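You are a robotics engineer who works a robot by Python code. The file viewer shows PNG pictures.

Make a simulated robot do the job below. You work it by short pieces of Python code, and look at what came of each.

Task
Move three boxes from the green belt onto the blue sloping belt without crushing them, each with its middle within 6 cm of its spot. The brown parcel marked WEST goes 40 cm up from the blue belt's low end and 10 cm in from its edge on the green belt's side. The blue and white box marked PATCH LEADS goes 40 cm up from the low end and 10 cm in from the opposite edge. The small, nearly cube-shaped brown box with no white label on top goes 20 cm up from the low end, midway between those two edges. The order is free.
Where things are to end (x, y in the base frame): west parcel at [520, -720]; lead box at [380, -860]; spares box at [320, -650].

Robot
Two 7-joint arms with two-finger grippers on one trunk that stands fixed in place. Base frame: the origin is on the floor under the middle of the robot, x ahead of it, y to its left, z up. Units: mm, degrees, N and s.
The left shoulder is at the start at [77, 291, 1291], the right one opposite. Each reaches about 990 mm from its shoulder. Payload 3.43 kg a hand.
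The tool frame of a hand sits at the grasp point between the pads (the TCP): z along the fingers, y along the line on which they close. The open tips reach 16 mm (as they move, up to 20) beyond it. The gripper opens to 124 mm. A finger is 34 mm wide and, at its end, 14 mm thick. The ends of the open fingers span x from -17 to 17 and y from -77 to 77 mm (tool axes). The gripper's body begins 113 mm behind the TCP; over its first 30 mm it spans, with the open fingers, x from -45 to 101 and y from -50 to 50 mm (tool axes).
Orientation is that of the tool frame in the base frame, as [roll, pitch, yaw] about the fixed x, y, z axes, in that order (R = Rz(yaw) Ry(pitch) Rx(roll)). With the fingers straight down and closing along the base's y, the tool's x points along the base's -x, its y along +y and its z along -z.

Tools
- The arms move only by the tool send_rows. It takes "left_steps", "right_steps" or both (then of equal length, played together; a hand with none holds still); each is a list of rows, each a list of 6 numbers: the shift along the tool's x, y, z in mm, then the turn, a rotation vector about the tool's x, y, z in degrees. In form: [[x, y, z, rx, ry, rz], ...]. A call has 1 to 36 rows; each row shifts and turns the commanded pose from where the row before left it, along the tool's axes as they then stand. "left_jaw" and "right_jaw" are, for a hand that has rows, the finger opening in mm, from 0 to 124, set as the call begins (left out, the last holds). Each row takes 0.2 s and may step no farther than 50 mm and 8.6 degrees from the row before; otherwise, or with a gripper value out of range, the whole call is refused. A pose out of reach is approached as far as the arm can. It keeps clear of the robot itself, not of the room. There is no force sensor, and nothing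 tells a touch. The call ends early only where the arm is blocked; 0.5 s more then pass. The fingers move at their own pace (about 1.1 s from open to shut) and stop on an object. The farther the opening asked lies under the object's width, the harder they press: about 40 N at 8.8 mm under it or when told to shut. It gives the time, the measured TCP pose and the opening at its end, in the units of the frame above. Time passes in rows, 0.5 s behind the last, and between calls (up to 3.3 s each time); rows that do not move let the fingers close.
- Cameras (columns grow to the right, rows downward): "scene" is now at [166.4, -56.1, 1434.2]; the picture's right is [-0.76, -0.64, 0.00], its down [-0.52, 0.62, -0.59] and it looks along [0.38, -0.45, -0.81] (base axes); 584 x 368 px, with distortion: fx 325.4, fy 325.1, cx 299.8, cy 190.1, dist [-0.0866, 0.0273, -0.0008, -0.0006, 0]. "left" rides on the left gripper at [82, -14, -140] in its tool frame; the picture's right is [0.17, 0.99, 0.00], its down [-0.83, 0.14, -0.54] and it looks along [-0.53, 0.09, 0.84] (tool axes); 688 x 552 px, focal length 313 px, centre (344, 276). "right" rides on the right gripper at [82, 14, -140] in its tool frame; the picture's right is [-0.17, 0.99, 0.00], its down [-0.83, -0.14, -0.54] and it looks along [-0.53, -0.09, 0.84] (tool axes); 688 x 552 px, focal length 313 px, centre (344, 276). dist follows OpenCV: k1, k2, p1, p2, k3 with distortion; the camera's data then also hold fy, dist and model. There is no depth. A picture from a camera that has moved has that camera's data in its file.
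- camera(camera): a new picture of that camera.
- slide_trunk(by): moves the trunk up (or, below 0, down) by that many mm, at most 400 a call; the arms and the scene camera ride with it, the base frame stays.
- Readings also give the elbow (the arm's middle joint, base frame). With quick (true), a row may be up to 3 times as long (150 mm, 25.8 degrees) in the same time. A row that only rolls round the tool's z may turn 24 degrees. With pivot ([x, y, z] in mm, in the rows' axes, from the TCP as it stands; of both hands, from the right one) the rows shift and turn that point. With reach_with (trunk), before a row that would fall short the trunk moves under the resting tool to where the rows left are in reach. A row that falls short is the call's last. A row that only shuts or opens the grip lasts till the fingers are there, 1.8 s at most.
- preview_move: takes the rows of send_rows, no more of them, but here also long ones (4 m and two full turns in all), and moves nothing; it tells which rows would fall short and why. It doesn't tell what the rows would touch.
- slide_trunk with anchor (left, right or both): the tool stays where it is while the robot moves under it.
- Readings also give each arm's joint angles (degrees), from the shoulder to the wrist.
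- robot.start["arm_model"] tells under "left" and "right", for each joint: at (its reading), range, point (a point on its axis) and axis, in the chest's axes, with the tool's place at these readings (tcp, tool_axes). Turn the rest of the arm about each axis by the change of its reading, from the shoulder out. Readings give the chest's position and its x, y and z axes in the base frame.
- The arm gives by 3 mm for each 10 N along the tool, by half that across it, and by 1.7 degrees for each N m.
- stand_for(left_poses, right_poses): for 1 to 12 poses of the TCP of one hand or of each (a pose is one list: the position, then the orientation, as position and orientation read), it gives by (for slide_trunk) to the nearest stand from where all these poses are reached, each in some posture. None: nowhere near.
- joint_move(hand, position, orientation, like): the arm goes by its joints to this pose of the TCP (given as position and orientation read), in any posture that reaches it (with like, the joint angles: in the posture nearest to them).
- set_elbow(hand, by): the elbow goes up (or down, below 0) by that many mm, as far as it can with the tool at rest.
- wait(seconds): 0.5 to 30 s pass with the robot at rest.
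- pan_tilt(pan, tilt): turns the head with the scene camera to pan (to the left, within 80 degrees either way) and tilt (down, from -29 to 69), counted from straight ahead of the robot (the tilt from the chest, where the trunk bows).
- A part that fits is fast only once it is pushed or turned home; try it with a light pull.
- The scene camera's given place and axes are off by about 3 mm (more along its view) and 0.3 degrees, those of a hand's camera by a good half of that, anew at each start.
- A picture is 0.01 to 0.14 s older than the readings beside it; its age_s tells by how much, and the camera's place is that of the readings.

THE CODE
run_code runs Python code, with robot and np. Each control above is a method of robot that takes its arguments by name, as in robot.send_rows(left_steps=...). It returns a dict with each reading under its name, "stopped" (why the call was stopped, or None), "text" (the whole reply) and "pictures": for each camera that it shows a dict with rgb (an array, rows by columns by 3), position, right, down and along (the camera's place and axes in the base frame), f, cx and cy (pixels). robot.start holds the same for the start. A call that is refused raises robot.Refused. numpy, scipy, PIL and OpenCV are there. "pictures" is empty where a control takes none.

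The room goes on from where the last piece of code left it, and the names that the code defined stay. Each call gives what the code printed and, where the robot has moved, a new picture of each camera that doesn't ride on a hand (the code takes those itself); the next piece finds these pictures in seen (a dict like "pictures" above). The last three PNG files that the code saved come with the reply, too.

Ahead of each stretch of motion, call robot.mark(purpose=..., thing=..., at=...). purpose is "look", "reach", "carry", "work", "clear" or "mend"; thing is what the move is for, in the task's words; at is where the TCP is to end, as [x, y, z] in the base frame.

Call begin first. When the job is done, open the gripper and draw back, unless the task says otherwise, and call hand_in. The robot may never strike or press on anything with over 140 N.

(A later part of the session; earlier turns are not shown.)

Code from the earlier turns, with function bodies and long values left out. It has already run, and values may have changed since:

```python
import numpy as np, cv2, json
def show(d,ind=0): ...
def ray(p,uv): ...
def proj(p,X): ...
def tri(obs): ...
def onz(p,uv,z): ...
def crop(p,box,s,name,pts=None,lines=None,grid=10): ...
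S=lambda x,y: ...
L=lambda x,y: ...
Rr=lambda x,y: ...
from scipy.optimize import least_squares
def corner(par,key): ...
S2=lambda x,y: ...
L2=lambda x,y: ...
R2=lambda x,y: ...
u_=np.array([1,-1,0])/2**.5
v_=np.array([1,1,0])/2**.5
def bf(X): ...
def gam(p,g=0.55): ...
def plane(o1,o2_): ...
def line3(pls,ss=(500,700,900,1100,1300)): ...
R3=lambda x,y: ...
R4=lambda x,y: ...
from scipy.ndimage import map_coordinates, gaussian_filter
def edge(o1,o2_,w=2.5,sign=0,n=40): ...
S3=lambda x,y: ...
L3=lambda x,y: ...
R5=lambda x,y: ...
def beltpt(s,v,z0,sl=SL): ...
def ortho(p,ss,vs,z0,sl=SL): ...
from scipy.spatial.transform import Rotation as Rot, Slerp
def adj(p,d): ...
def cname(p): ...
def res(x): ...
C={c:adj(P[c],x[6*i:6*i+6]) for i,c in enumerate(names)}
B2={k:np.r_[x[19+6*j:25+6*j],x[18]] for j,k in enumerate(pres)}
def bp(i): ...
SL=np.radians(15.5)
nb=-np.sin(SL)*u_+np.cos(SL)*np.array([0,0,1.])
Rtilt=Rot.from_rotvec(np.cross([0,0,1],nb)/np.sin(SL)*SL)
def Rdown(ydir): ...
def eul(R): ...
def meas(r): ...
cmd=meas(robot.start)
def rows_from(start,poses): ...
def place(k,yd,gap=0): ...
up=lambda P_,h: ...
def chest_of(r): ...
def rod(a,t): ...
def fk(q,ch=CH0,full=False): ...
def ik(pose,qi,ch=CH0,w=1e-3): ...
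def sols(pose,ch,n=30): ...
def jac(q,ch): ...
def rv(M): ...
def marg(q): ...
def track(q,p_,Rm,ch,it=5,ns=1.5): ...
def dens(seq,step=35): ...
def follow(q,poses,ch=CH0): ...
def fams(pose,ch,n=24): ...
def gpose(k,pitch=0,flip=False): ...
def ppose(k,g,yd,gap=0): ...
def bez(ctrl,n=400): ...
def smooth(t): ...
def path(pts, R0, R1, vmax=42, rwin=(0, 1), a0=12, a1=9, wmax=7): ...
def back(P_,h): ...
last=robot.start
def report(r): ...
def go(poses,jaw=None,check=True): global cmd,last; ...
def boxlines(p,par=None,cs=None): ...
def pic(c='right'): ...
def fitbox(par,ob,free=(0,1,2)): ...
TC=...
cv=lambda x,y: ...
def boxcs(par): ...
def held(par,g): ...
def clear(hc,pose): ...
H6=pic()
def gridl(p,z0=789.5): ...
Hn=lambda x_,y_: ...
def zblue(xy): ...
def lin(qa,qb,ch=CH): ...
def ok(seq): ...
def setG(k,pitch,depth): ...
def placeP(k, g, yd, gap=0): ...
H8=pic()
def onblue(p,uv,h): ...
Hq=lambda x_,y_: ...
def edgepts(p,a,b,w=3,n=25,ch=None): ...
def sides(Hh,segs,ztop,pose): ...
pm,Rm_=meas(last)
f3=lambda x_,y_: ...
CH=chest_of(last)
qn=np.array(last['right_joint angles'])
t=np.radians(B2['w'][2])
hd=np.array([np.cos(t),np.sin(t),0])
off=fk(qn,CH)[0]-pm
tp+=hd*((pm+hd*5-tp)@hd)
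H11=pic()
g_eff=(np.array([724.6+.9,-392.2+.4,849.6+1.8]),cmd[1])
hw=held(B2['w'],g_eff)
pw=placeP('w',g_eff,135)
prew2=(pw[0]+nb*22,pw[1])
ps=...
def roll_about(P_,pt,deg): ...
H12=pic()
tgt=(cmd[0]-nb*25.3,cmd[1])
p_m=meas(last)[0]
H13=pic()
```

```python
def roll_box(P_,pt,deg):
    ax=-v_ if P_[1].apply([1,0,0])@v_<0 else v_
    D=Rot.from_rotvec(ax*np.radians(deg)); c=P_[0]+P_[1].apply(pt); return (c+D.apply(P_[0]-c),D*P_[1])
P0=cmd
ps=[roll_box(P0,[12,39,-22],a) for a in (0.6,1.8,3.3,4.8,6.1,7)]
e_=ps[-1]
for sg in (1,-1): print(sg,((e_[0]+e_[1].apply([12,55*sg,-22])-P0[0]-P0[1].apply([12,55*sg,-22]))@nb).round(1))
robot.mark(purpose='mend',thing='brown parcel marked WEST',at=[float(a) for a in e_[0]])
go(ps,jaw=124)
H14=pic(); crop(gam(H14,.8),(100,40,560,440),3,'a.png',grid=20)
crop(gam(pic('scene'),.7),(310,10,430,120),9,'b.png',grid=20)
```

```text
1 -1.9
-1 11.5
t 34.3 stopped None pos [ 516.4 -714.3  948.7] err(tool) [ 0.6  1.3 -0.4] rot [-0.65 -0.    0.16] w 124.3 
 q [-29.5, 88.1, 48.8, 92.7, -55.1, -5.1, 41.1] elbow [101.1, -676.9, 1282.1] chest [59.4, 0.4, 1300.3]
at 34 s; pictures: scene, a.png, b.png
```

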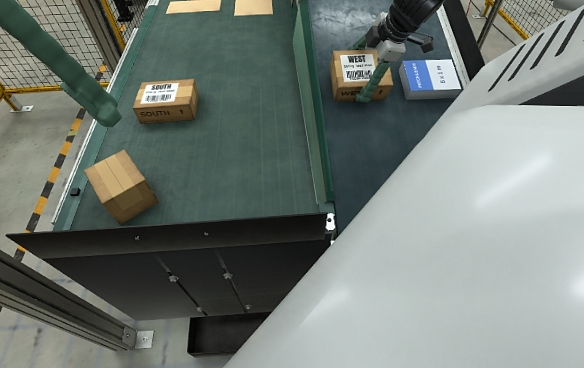

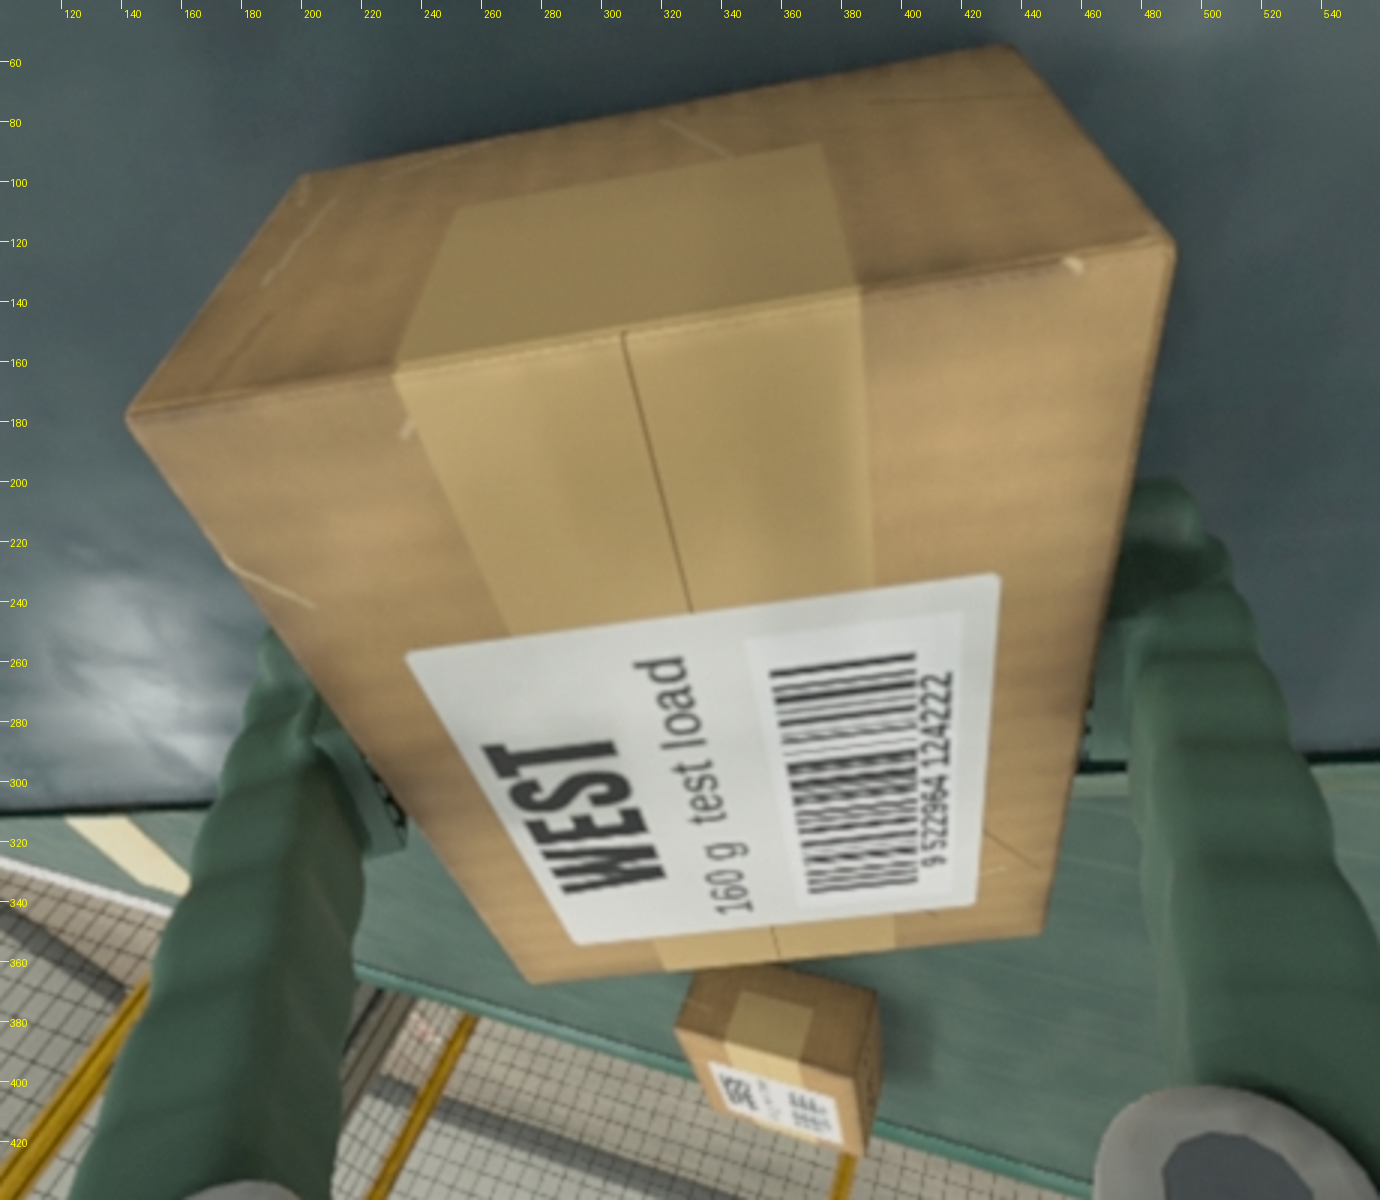

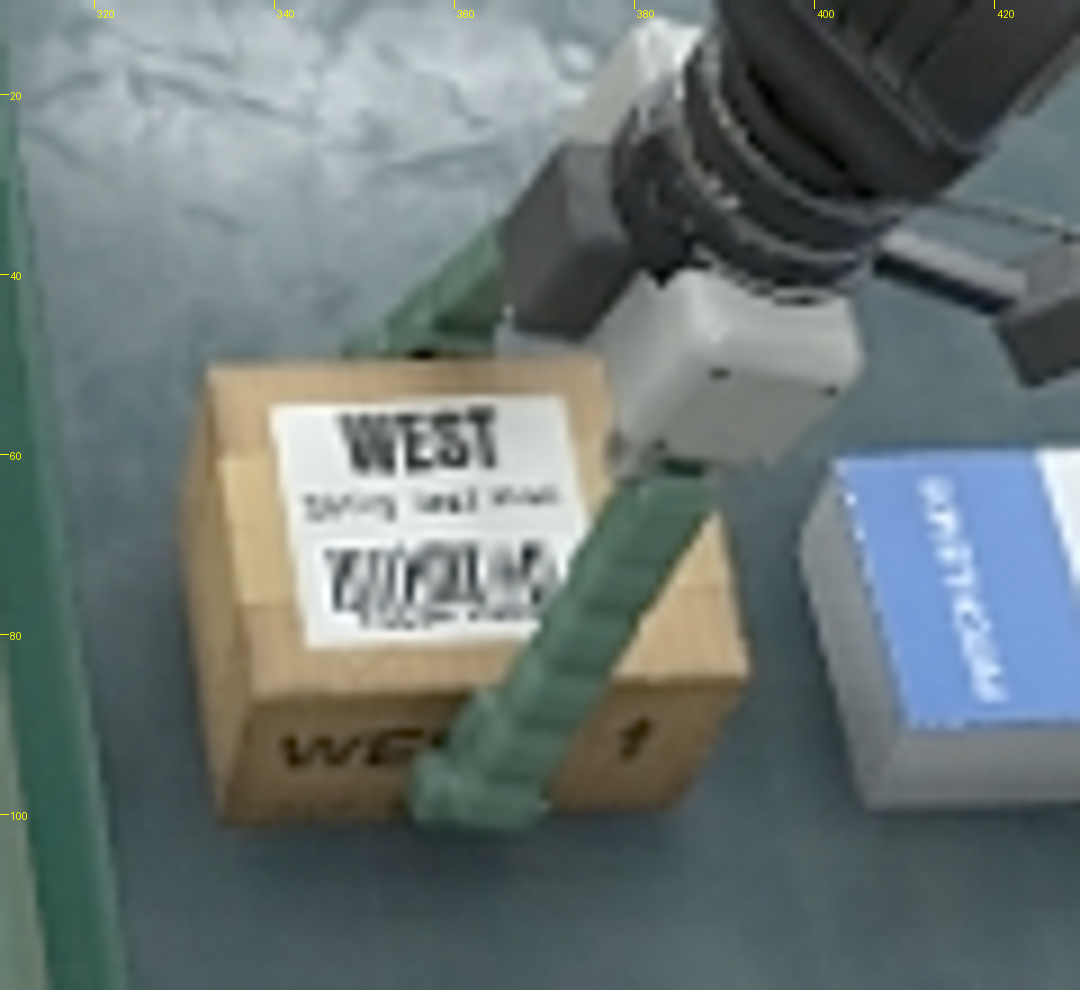

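```python
# rail: dark band's two borders in the hand views
def prof(p,col,r0,r1):
    g=p['rgb'].astype(float).mean(2); return g[r0:r1,col-3:col+4].mean(1).round(0)
H14b=pic()
def band(p,cols,rows):
    g=p['rgb'].astype(float).mean(2); A=[];Bb=[]
    for c,r_ in zip(cols,rows):
        rr=np.arange(r_-9,r_+9,.05); pr=np.mean([map_coordinates(g,[rr,np.full_like(rr,c+k)],order=3) for k in (-1,0,1)],0)
        gr=np.gradient(pr); A.append((c+.5,rr[np.argmin(gr)]+.5)); Bb.append((c+.5,rr[np.argmax(gr)]+.5))
    return np.array(A),np.array(Bb)
for nm,p,cols,rows in [('H14',H14b,[110,140,160,548,580,620],[309,308,307,291,290,288]),('H8',H8,[230,300,400,450],[432,425,414,409]),('H6',H6,[230,300,400,450],[456,450,440,435]),('H12',H12,[135,160,530,555],[316,312,260,257])]:
    A,Bb=band(p,cols,rows); print(nm,'cam',bf(np.array(p['position'])))
    for a,b in zip(A,Bb):
        Xa=onblue(p,a,0); o,d=ray(p,b)
        hs=[]
        for vv in (-40,-38):
            Xb=o+d*(vv-o@v_)/(d@v_); hs.append(round((Xb[2]-zblue(Xb))*np.cos(SL),1))
        print('   belt edge',bf(Xa),'rail top over belt if v=-40,-38:',hs)
# guard top edge
n,c=edge((C['scene'],np.array([400+597/10,0.5])),(C['scene'],np.array([400+966/10,95.5])))
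for vv in (-470,-475,-480): print('guard',vv,[round(((c-n@(s*u_+vv*v_))/n[2]-zblue(s*u_))*np.cos(SL),1) for s in (700,900,1100)])
Xg=[];o,d=ray(C['scene'],(496.8,96.)); Xg=o+d*(-470-o@v_)/(d@v_); print('guard top corner',bf(Xg))
crop(gam(H14b,.6),(0,270,180,360),7,'a.png',grid=20)
crop(gam(H14b,.6),(520,250,688,340),7,'b.png',grid=20)
crop(gam(H14b,.7),(0,0,688,552),2,'c.png',grid=50)
```

```text
H14 cam [ 815.  -256.8 1047.9]
   belt edge [1129.8  -37.9  965.7] rail top over belt if v=-40,-38: [np.float64(5.4), np.float64(3.9)]
   belt edge [1096.6  -38.6  956.5] rail top over belt if v=-40,-38: [np.float64(5.9), np.float64(4.4)]
   belt edge [1075.5  -38.5  950.6] rail top over belt if v=-40,-38: [np.float64(5.2), np.float64(3.7)]
   belt edge [742.9 -40.7 858.4] rail top over belt if v=-40,-38: [np.float64(3.8), np.float64(2.3)]
   belt edge [721.  -41.2 852.3] rail top over belt if v=-40,-38: [np.float64(3.9), np.float64(2.4)]
   belt edge [694.3 -41.2 844.9] rail top over belt if v=-40,-38: [np.float64(3.5), np.float64(2.1)]
H8 cam [ 812.3 -428.5 1093.6]
   belt edge [1075.9  -36.2  950.7] rail top over belt if v=-40,-38: [np.float64(6.0), np.float64(4.9)]
   belt edge [982.8 -36.4 924.9] rail top over belt if v=-40,-38: [np.float64(5.0), np.float64(3.9)]
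   belt edge [856.2 -38.8 889.8] rail top over belt if v=-40,-38: [np.float64(4.3), np.float64(3.2)]
   belt edge [795.8 -39.2 873. ] rail top over belt if v=-40,-38: [np.float64(4.1), np.float64(3.1)]
H6 cam [ 821.4 -432.8 1067.2]
   belt edge [1071.   -34.8  949.3] rail top over belt if v=-40,-38: [np.float64(6.2), np.float64(5.4)]
   belt edge [982.  -36.4 924.7] rail top over belt if v=-40,-38: [np.float64(5.4), np.float64(4.6)]
   belt edge [861.4 -38.3 891.2] rail top over belt if v=-40,-38: [np.float64(4.9), np.float64(4.0)]
   belt edge [803.7 -39.2 875.2] rail top over belt if v=-40,-38: [np.float64(4.8), np.float64(3.9)]
H12 cam [ 821.4 -258.5 1069. ]
   belt edge [1091.4  -40.7  955. ] rail top over belt if v=-40,-38: [np.float64(3.5), np.float64(1.8)]
   belt edge [1066.9  -40.3  948.2] rail top over belt if v=-40,-38: [np.float64(3.5), np.float64(1.8)]
   belt edge [737.8 -43.2 856.9] rail top over belt if v=-40,-38: [np.float64(1.9), np.float64(0.2)]
   belt edge [718.1 -43.6 851.5] rail top over belt if v=-40,-38: [np.float64(1.6), np.float64(-0.1)]
  edge rms 0.08 38
guard -470 [np.float64(75.8), np.float64(76.0), np.float64(76.1)]
guard -475 [np.float64(70.0), np.float64(70.1), np.float64(70.3)]
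guard -480 [np.float64(64.2), np.float64(64.3), np.float64(64.4)]
guard top corner [ 764.5 -470.   942.2]
at 34 s; pictures: a.png, b.png, c.png
```

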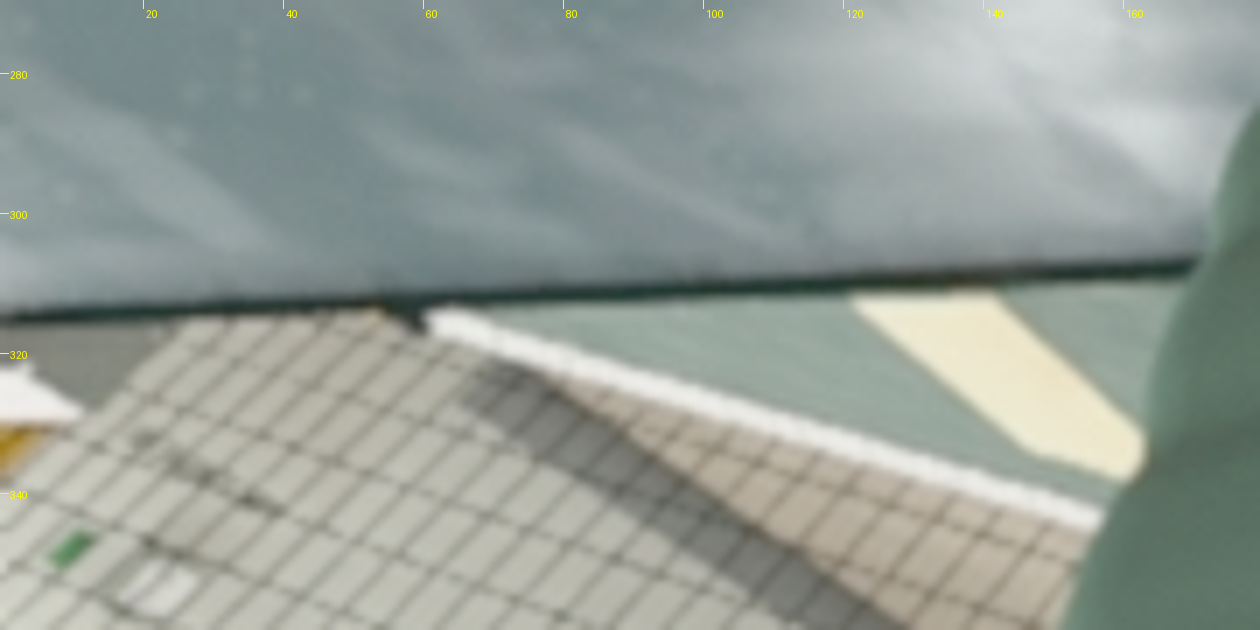

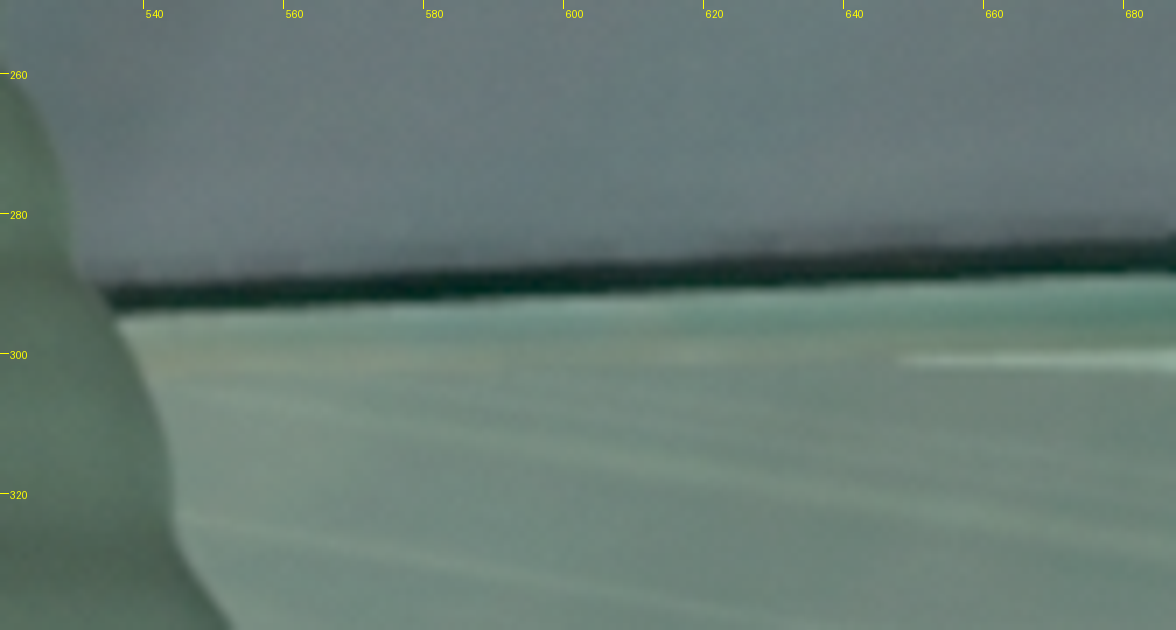

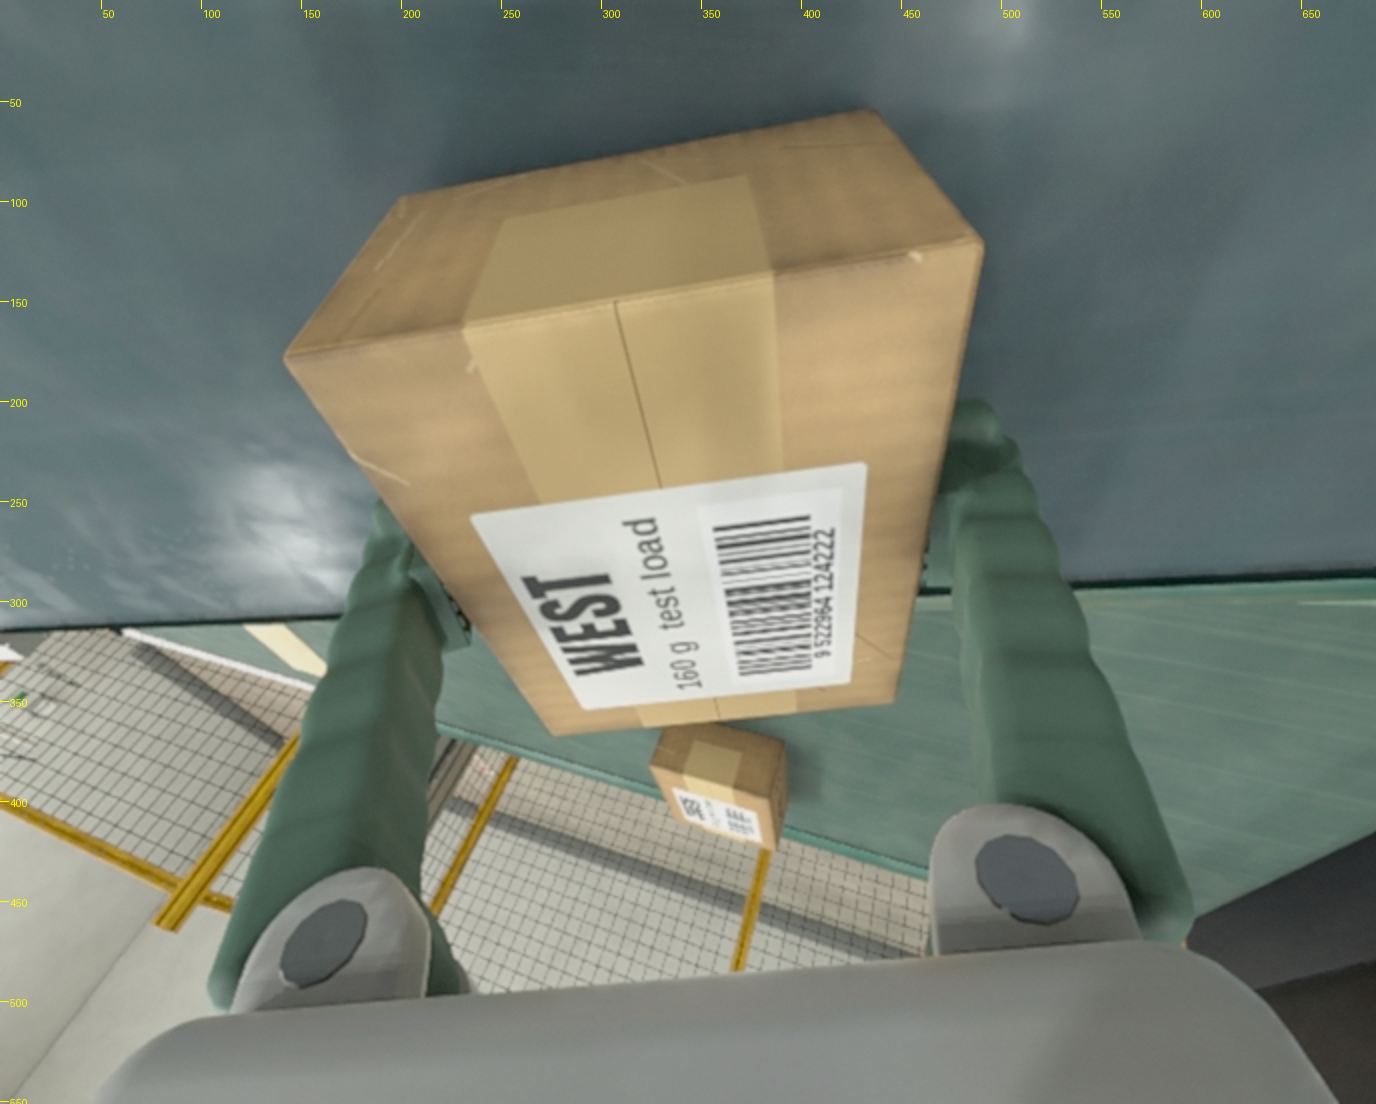

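```python
# box pose in the tool frame: state of H10, then the small slip seen in H14
TCn=dict(TC); TCn['right']=np.array([-.1646,.9864,0]);TCn['down']=np.array([-.8311,-.1386,-.5385]);TCn['along']=np.array([-.5311,-.0889,.8427])
Rb0=Rot.from_euler('y',16,degrees=True)   # box axes (x toward camera end, z down) in the tool frame
def bpts(par,L_): return Rot.from_rotvec(np.radians(par[3:6])).apply(Rb0.apply(L_))+par[:3]
a_,b_,h_=138.6/2,108.8/2,68.6
L_=np.array([[a_,-b_,0],[a_,b_,0],[-a_,b_,0],[-a_,-b_,0],[a_,-b_,h_],[a_,b_,h_]])
def pnp(uv,idx=slice(None)):
    r=least_squares(lambda x:(proj(TCn,bpts(x,L_[idx]))-uv).ravel(),[-4,0,-20,0,0,0]); print(r.x.round(2),'res',np.abs(r.fun).max().round(2)); return r.x
x14=pnp(np.array([(125,415),(1176,243),(1044,934),(530,984),(302,175),(1012,42)])/3+[100,40])
x13=pnp(np.array([(34,355),(1078,170),(950,863),(440,924),(203,115)])/3+[130,60],slice(0,5))
Rb=Rot.from_rotvec(np.radians(x14[3:6]))*Rb0; pb=x14[:3]+Rb.apply([0,0,69.3])   # middle of the bottom face in the tool frame
OFF=np.array([.6,.6,1.8])  # measured minus commanded, tool axes
def hand_for(s,v,gap,yd):
    base=s*u_+v*v_; base[2]=zblue(base); Rt=Rtilt*Rdown(yd)*Rb.inv()
    return base+nb*gap-Rt.apply(pb+OFF),Rt
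print('check, first set-down',hand_for(886.4,-141.4,0,135)[0].round(1),pw[0].round(1))
Q1=hand_for(886.4,-102,0.3,45)
hb=np.array([pb+Rb.apply([sx*70,sy*55,-z]) for z in (70,0) for sx,sy in ((1,-1),(1,1),(-1,1),(-1,-1))])
ps=path(bez([cmd[0],cmd[0]+nb*36,Q1[0]+nb*40,Q1[0]]),cmd[1],Q1[1],vmax=20,rwin=(.15,.85),a0=6,a1=3,wmax=8)
def clearb(pose):
    c=pose[0]+pose[1].apply(hb[4:]+OFF); return round(min((c[:,2]-np.array([zblue(a) for a in c]))*np.cos(SL)),1),round((c@v_).max()),round((c@v_).min())
print(len(ps),[clearb(p) for p in ps])
def roll_ax(P_,pt,ax,deg):
    D=Rot.from_rotvec(ax*np.radians(deg)); c=P_[0]+P_[1].apply(pt); return (c+D.apply(P_[0]-c),D*P_[1])
ub=np.cos(SL)*u_+np.sin(SL)*np.array([0,0,1.])
e_=roll_ax((Q1[0]+v_*10,Q1[1]),[12,-55,-20],ub,8)
print('rail-side pad rises',((e_[0]+e_[1].apply([12,55,-20])-Q1[0]-Q1[1].apply([12,55,-20]))@nb).round(1))
print(ok(ps+[e_,(e_[0]-v_*50,e_[1]),(e_[0]-v_*50+nb*70,e_[1])]))
```

```text
[ -1.81  -0.6  -20.61  -0.9   -0.22   0.55] res 0.69
[ -1.36  -0.56 -19.56   0.29  -0.22   0.24] res 0.89
check, first set-down [ 520.2 -714.6  947.3] [ 516.8 -713.8  947. ]
16 [(np.float64(0.2), -73, -213), (np.float64(9.9), -70, -211), (np.float64(16.4), -60, -215), (np.float64(19.7), -52, -218), (np.float64(22.1), -46, -219), (np.float64(23.7), -40, -217), (np.float64(24.8), -37, -215), (np.float64(25.2), -35, -210), (np.float64(25.1), -34, -203), (np.float64(24.3), -35, -195), (np.float64(22.9), -38, -186), (np.float64(20.5), -42, -175), (np.float64(16.0), -47, -162), (np.float64(8.2), -48, -158), (np.float64(2.8), -47, -157), (np.float64(0.3), -47, -157)]
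rail-side pad rises 15.3
every row is in reach
at 34 s; pictures: scene
```

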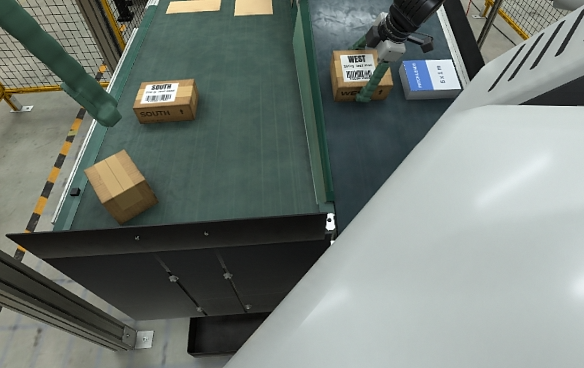

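```python
robot.mark(purpose='mend',thing='brown parcel marked WEST',at=[float(a) for a in Q1[0]])
go(ps)
H15=pic(); crop(gam(H15,.7),(0,0,688,552),2,'a.png',grid=50,lines=[(a,b) for a,b in [proj(H15,beltpt(np.array([760.,1200]),np.array([-40.,-40]),791,SL))-.5]])
crop(gam(H15,.6),(380,0,560,160),7,'b.png',grid=20)
crop(gam(pic('scene'),.7),(290,10,430,130),8,'c.png',grid=20)
```

```text
t 37.9 stopped None pos [ 546.1 -692.5  945.8] err(tool) [ 2.  -1.2  2. ] rot [ 0.14 -0.02 -0.05] w 124.3 
 q [-38.9, 102.3, 50.6, 99.4, -59.8, -26.6, 152.3] elbow [186.1, -662.2, 1313.4] chest [59.9, 0.4, 1297.8]
at 38 s; pictures: scene, a.png, b.png, c.png
```

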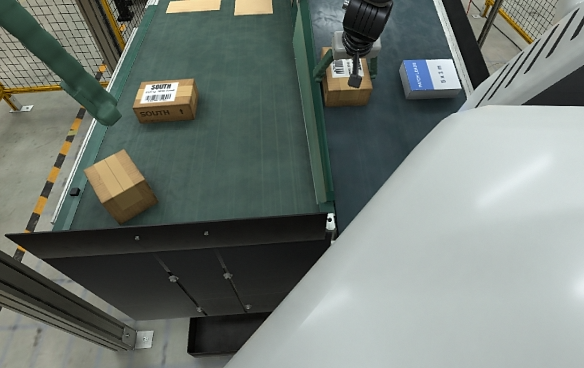

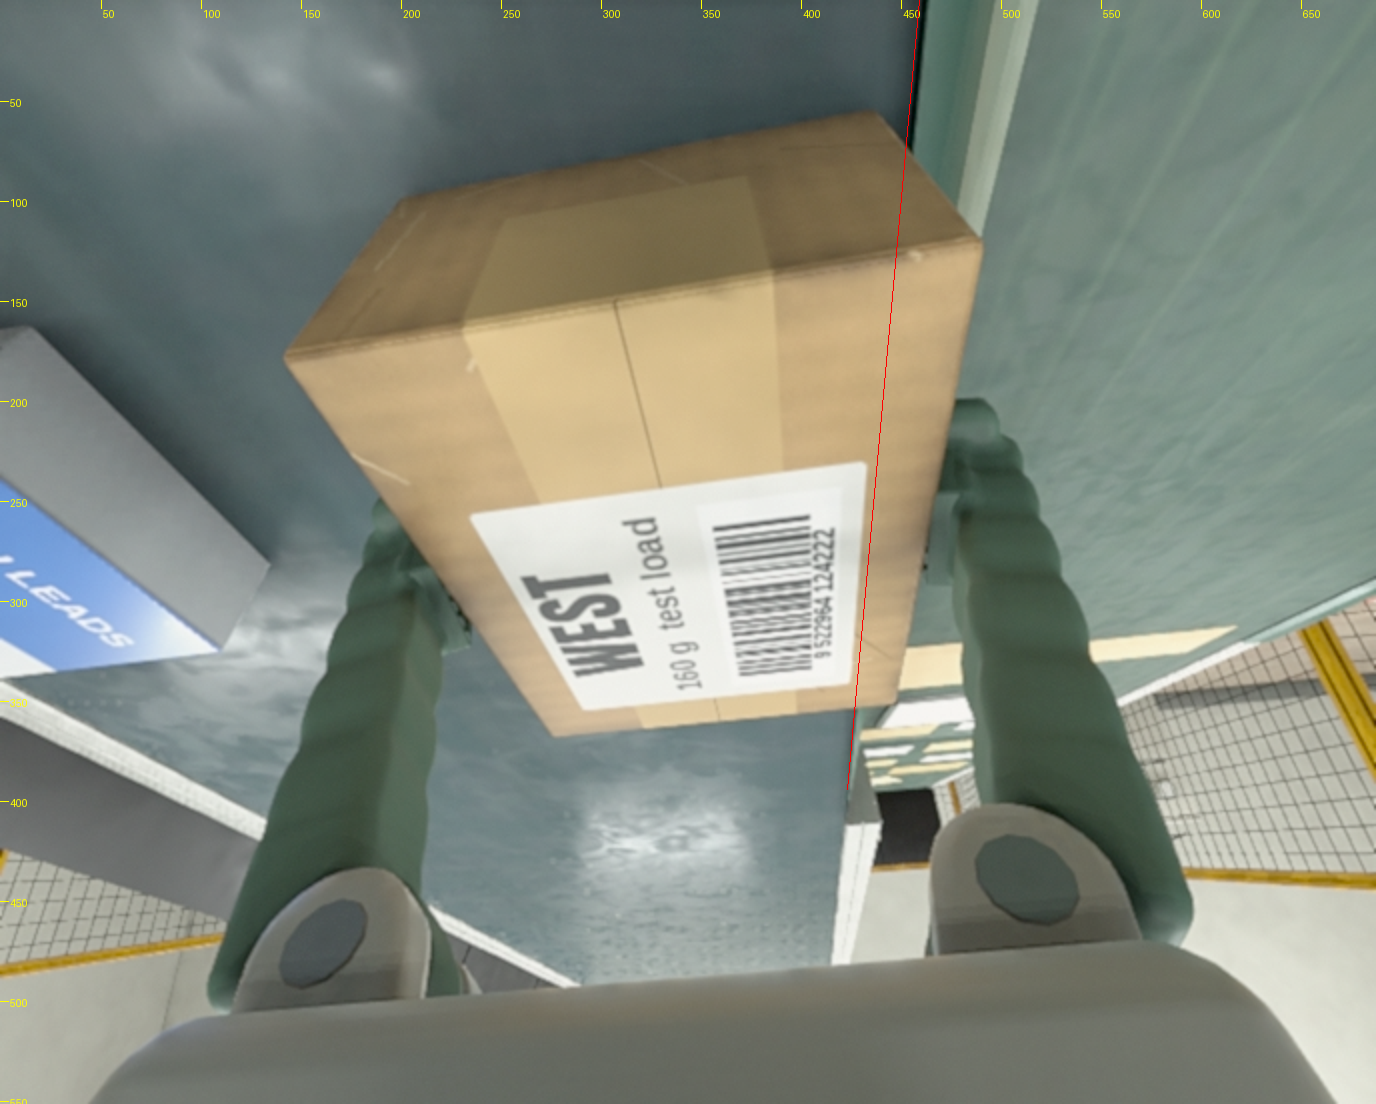

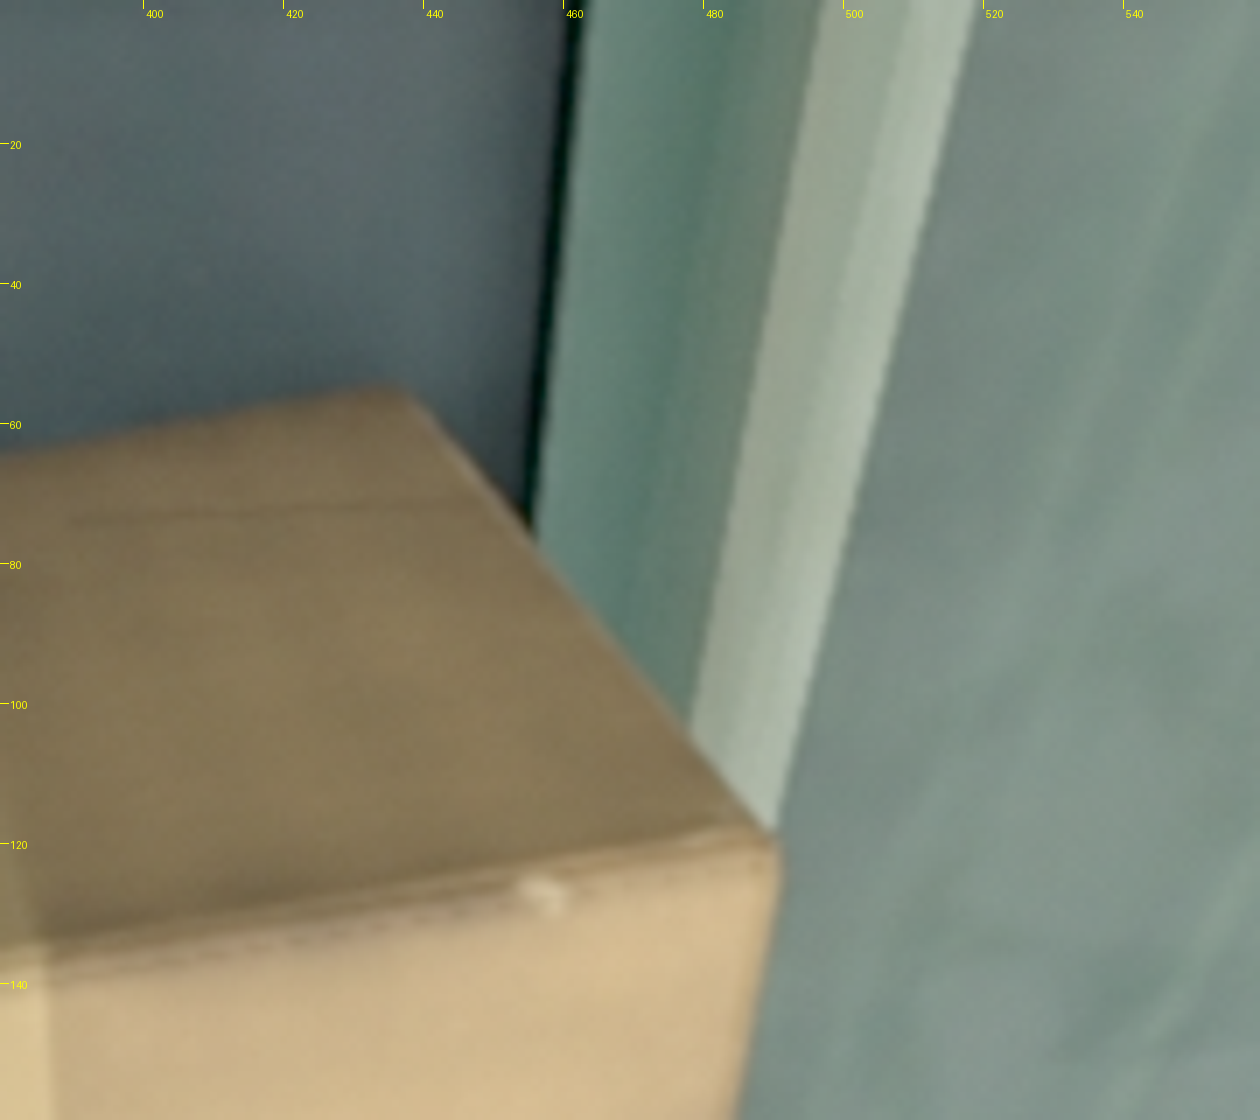

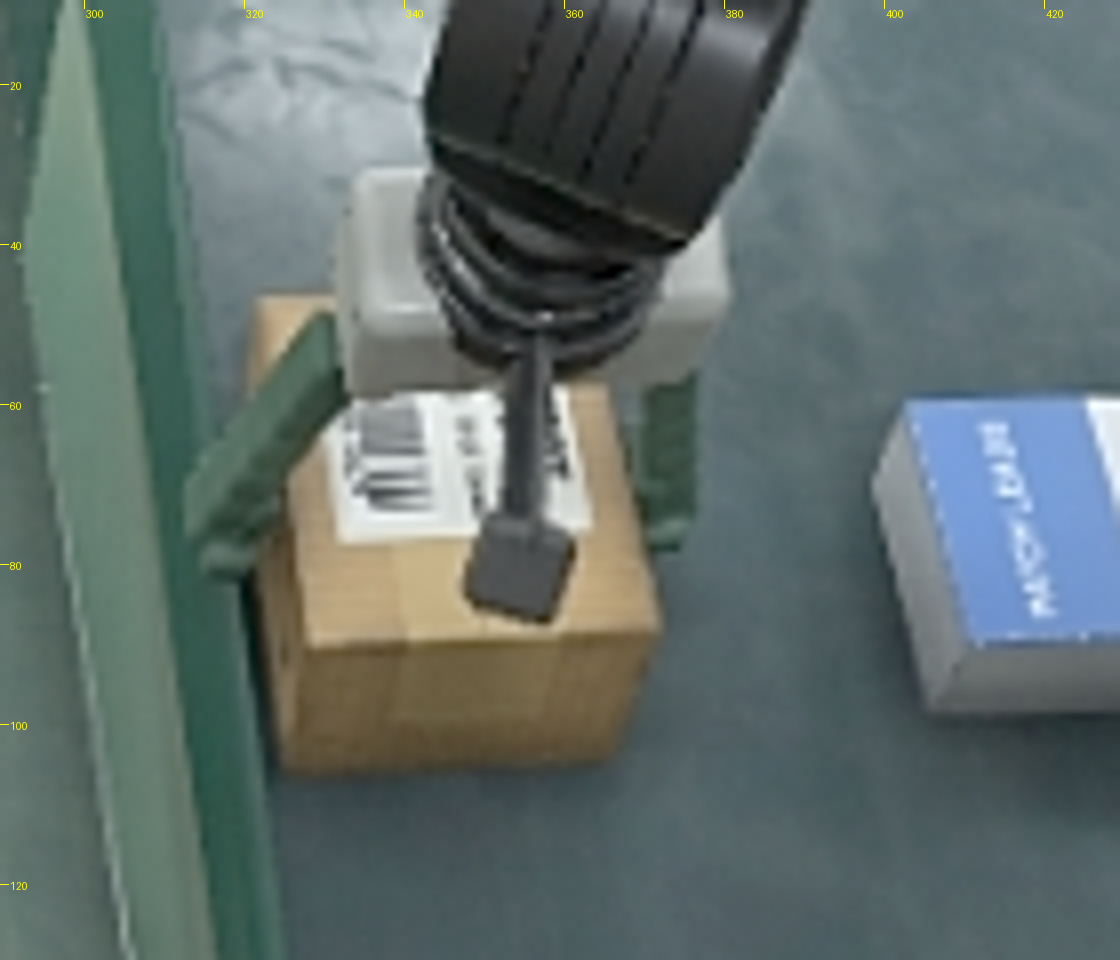

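```python
def gapinfo(Hh):
    g=Hh['rgb'].astype(float).mean(2); out=[]
    for row in (5,20,35):
        cc=np.arange(425,480,.05); pr=np.mean([map_coordinates(g,[np.full_like(cc,row+k),cc],order=3) for k in (-1,0,1)],0); i=np.argmin(pr)
        gr=np.gradient(pr); a=cc[max(0,i-70)+np.argmin(gr[max(0,i-70):i+1])]+.5; b=cc[i+np.argmax(gr[i:i+70])]+.5
        out.append((round(bf(onblue(Hh,(a,row+.5),0))[1],1),round(bf(onblue(Hh,(b,row+.5),4))[1],1)))
    return out
print(gapinfo(H15),'box corner',bf(onblue(H15,(437.3,54.),0.7)))
p_m=meas(last)[0]; print('height of TCP over belt',(p_m[2]-zblue(p_m))*np.cos(SL))
tgt=(cmd[0]+v_*11.5-nb*.7,cmd[1])
robot.mark(purpose='mend',thing='brown parcel marked WEST',at=[float(a) for a in tgt[0]])
go(path(np.linspace(cmd[0],tgt[0],30),cmd[1],cmd[1],vmax=5,a0=3,a1=1.5))
H16=pic(); print(gapinfo(H16),'box corner',bf(onblue(H16,(437.3,54.),0.7)))
p_m=meas(last)[0]; print('height of TCP over belt',(p_m[2]-zblue(p_m))*np.cos(SL))
crop(gam(H16,.6),(380,0,560,160),7,'b.png',grid=20)
crop(gam(H16,.8),(100,40,560,440),3,'a.png',grid=20)
```

```text
[(np.float64(-39.5), np.float64(-39.5)), (np.float64(-39.5), np.float64(-39.4)), (np.float64(-39.6), np.float64(-39.4))] box corner [817.5 -47.6 879.8]
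height of TCP over belt 48.73581047232055
t 39.0 stopped None pos [ 553.1 -687.2  945.4] err(tool) [ 1.1 -4.   2.3] rot [0.19 0.08 0.21] w 124.3 
 q [-39.4, 104.0, 50.5, 99.0, -60.0, -26.3, 153.9] elbow [192.5, -656.7, 1316.2] chest [59.1, -0.6, 1299.0]
[(np.float64(-40.1), np.float64(-40.2)), (np.float64(-40.3), np.float64(-40.2)), (np.float64(-40.2), np.float64(-40.2))] box corner [818.8 -40.6 880.1]
height of TCP over belt 48.02911597557613
at 39 s; pictures: scene, b.png, a.png
```

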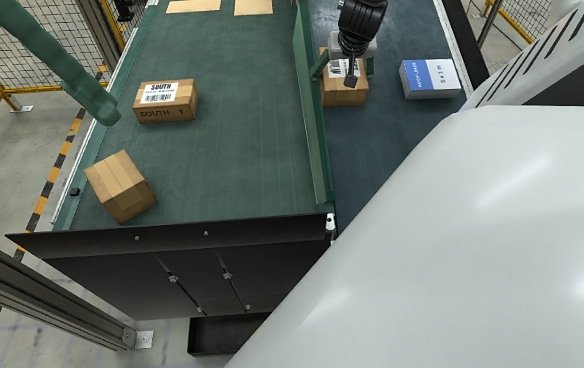

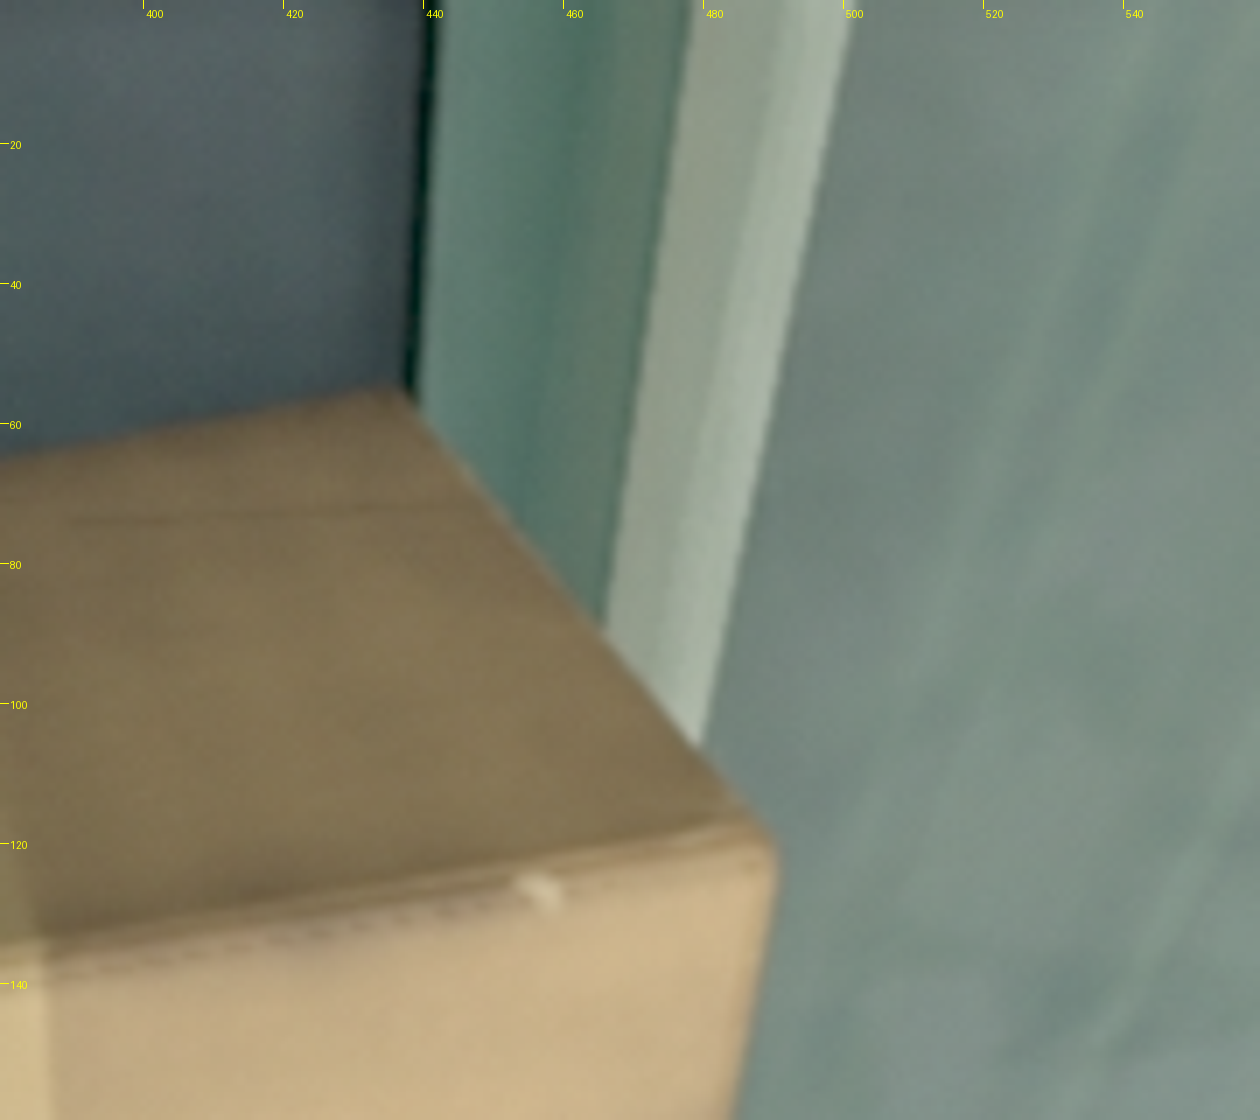

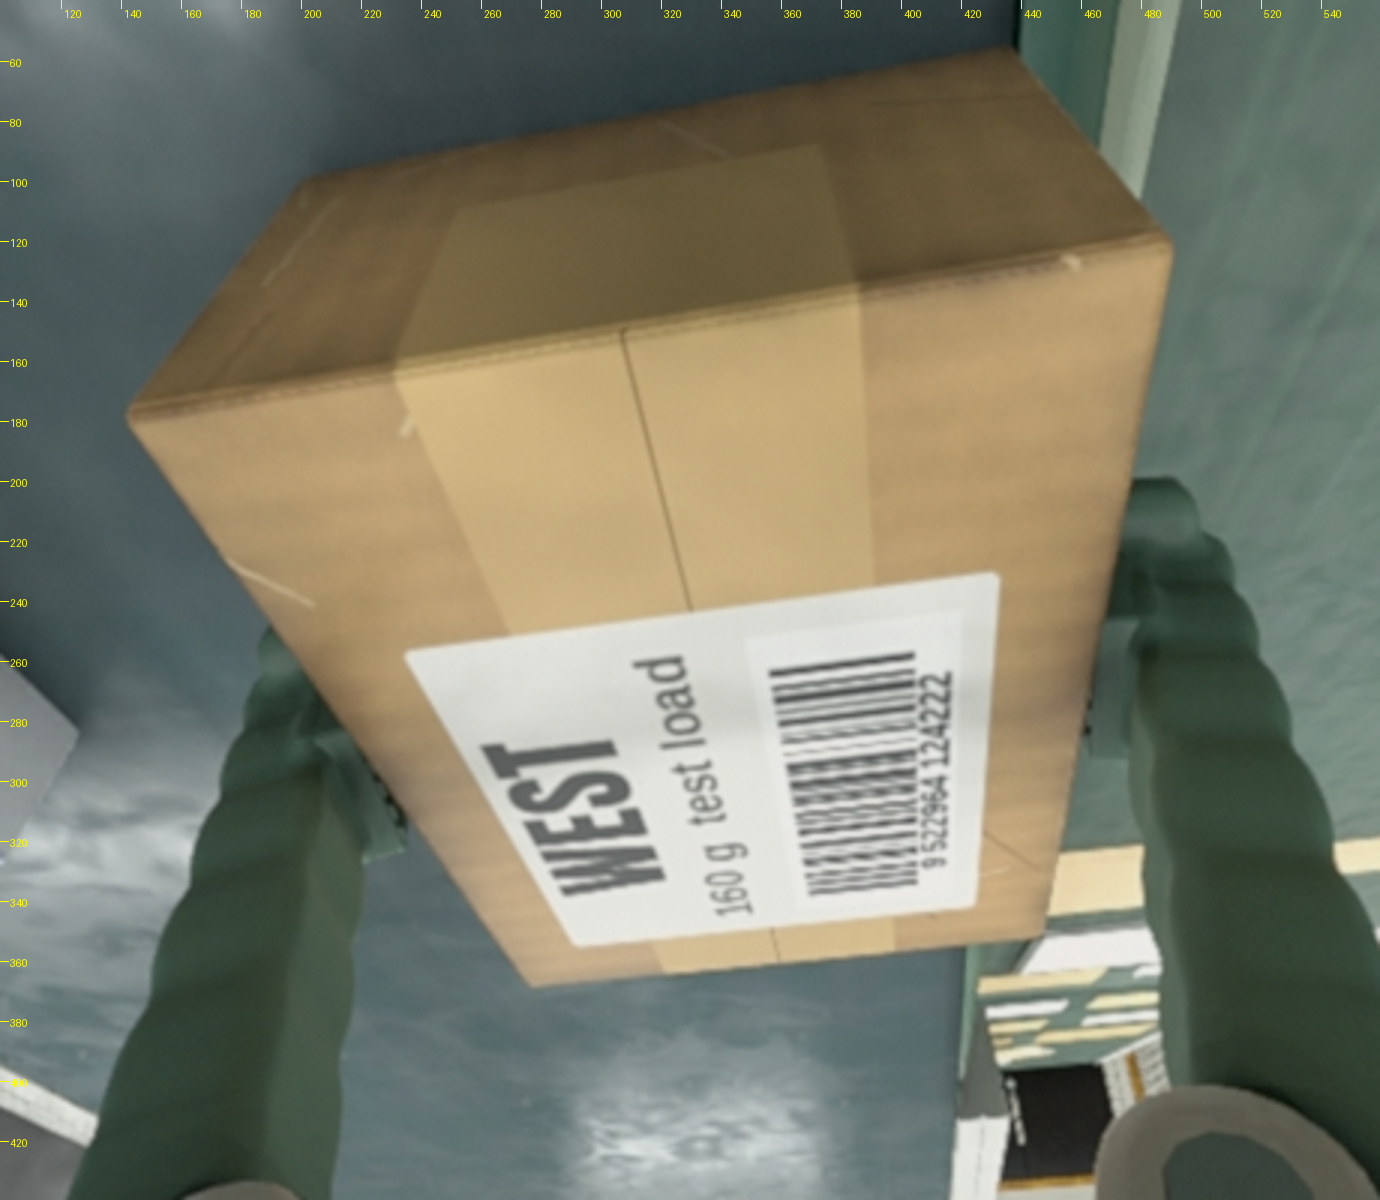

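```python
P0=cmd
ps=[roll_ax(P0,[12,-55,-20],ub,a) for a in (0.6,1.8,3.4,5.1,6.6,7.6,8)]
ps+=[(ps[-1][0]-v_*d,ps[-1][1]) for d in (2,4)]
robot.mark(purpose='mend',thing='brown parcel marked WEST',at=[float(a) for a in ps[-1][0]])
go(ps)
H17=pic()
crop(gam(H17,.8),(100,20,560,440),3,'a.png',grid=20)
crop(gam(pic('scene'),.7),(290,10,430,130),8,'c.png',grid=20)
```

```text
t 41.2 stopped None pos [ 551.7 -684.3  953. ] err(tool) [ 1.8 -1.   1.6] rot [0.04 0.18 0.11] w 124.0 
 q [-37.1, 96.4, 51.5, 101.4, -53.8, -23.5, 146.8] elbow [147.1, -670.4, 1299.6] chest [60.3, -0.2, 1299.1]
at 41 s; pictures: scene, a.png, c.png
```

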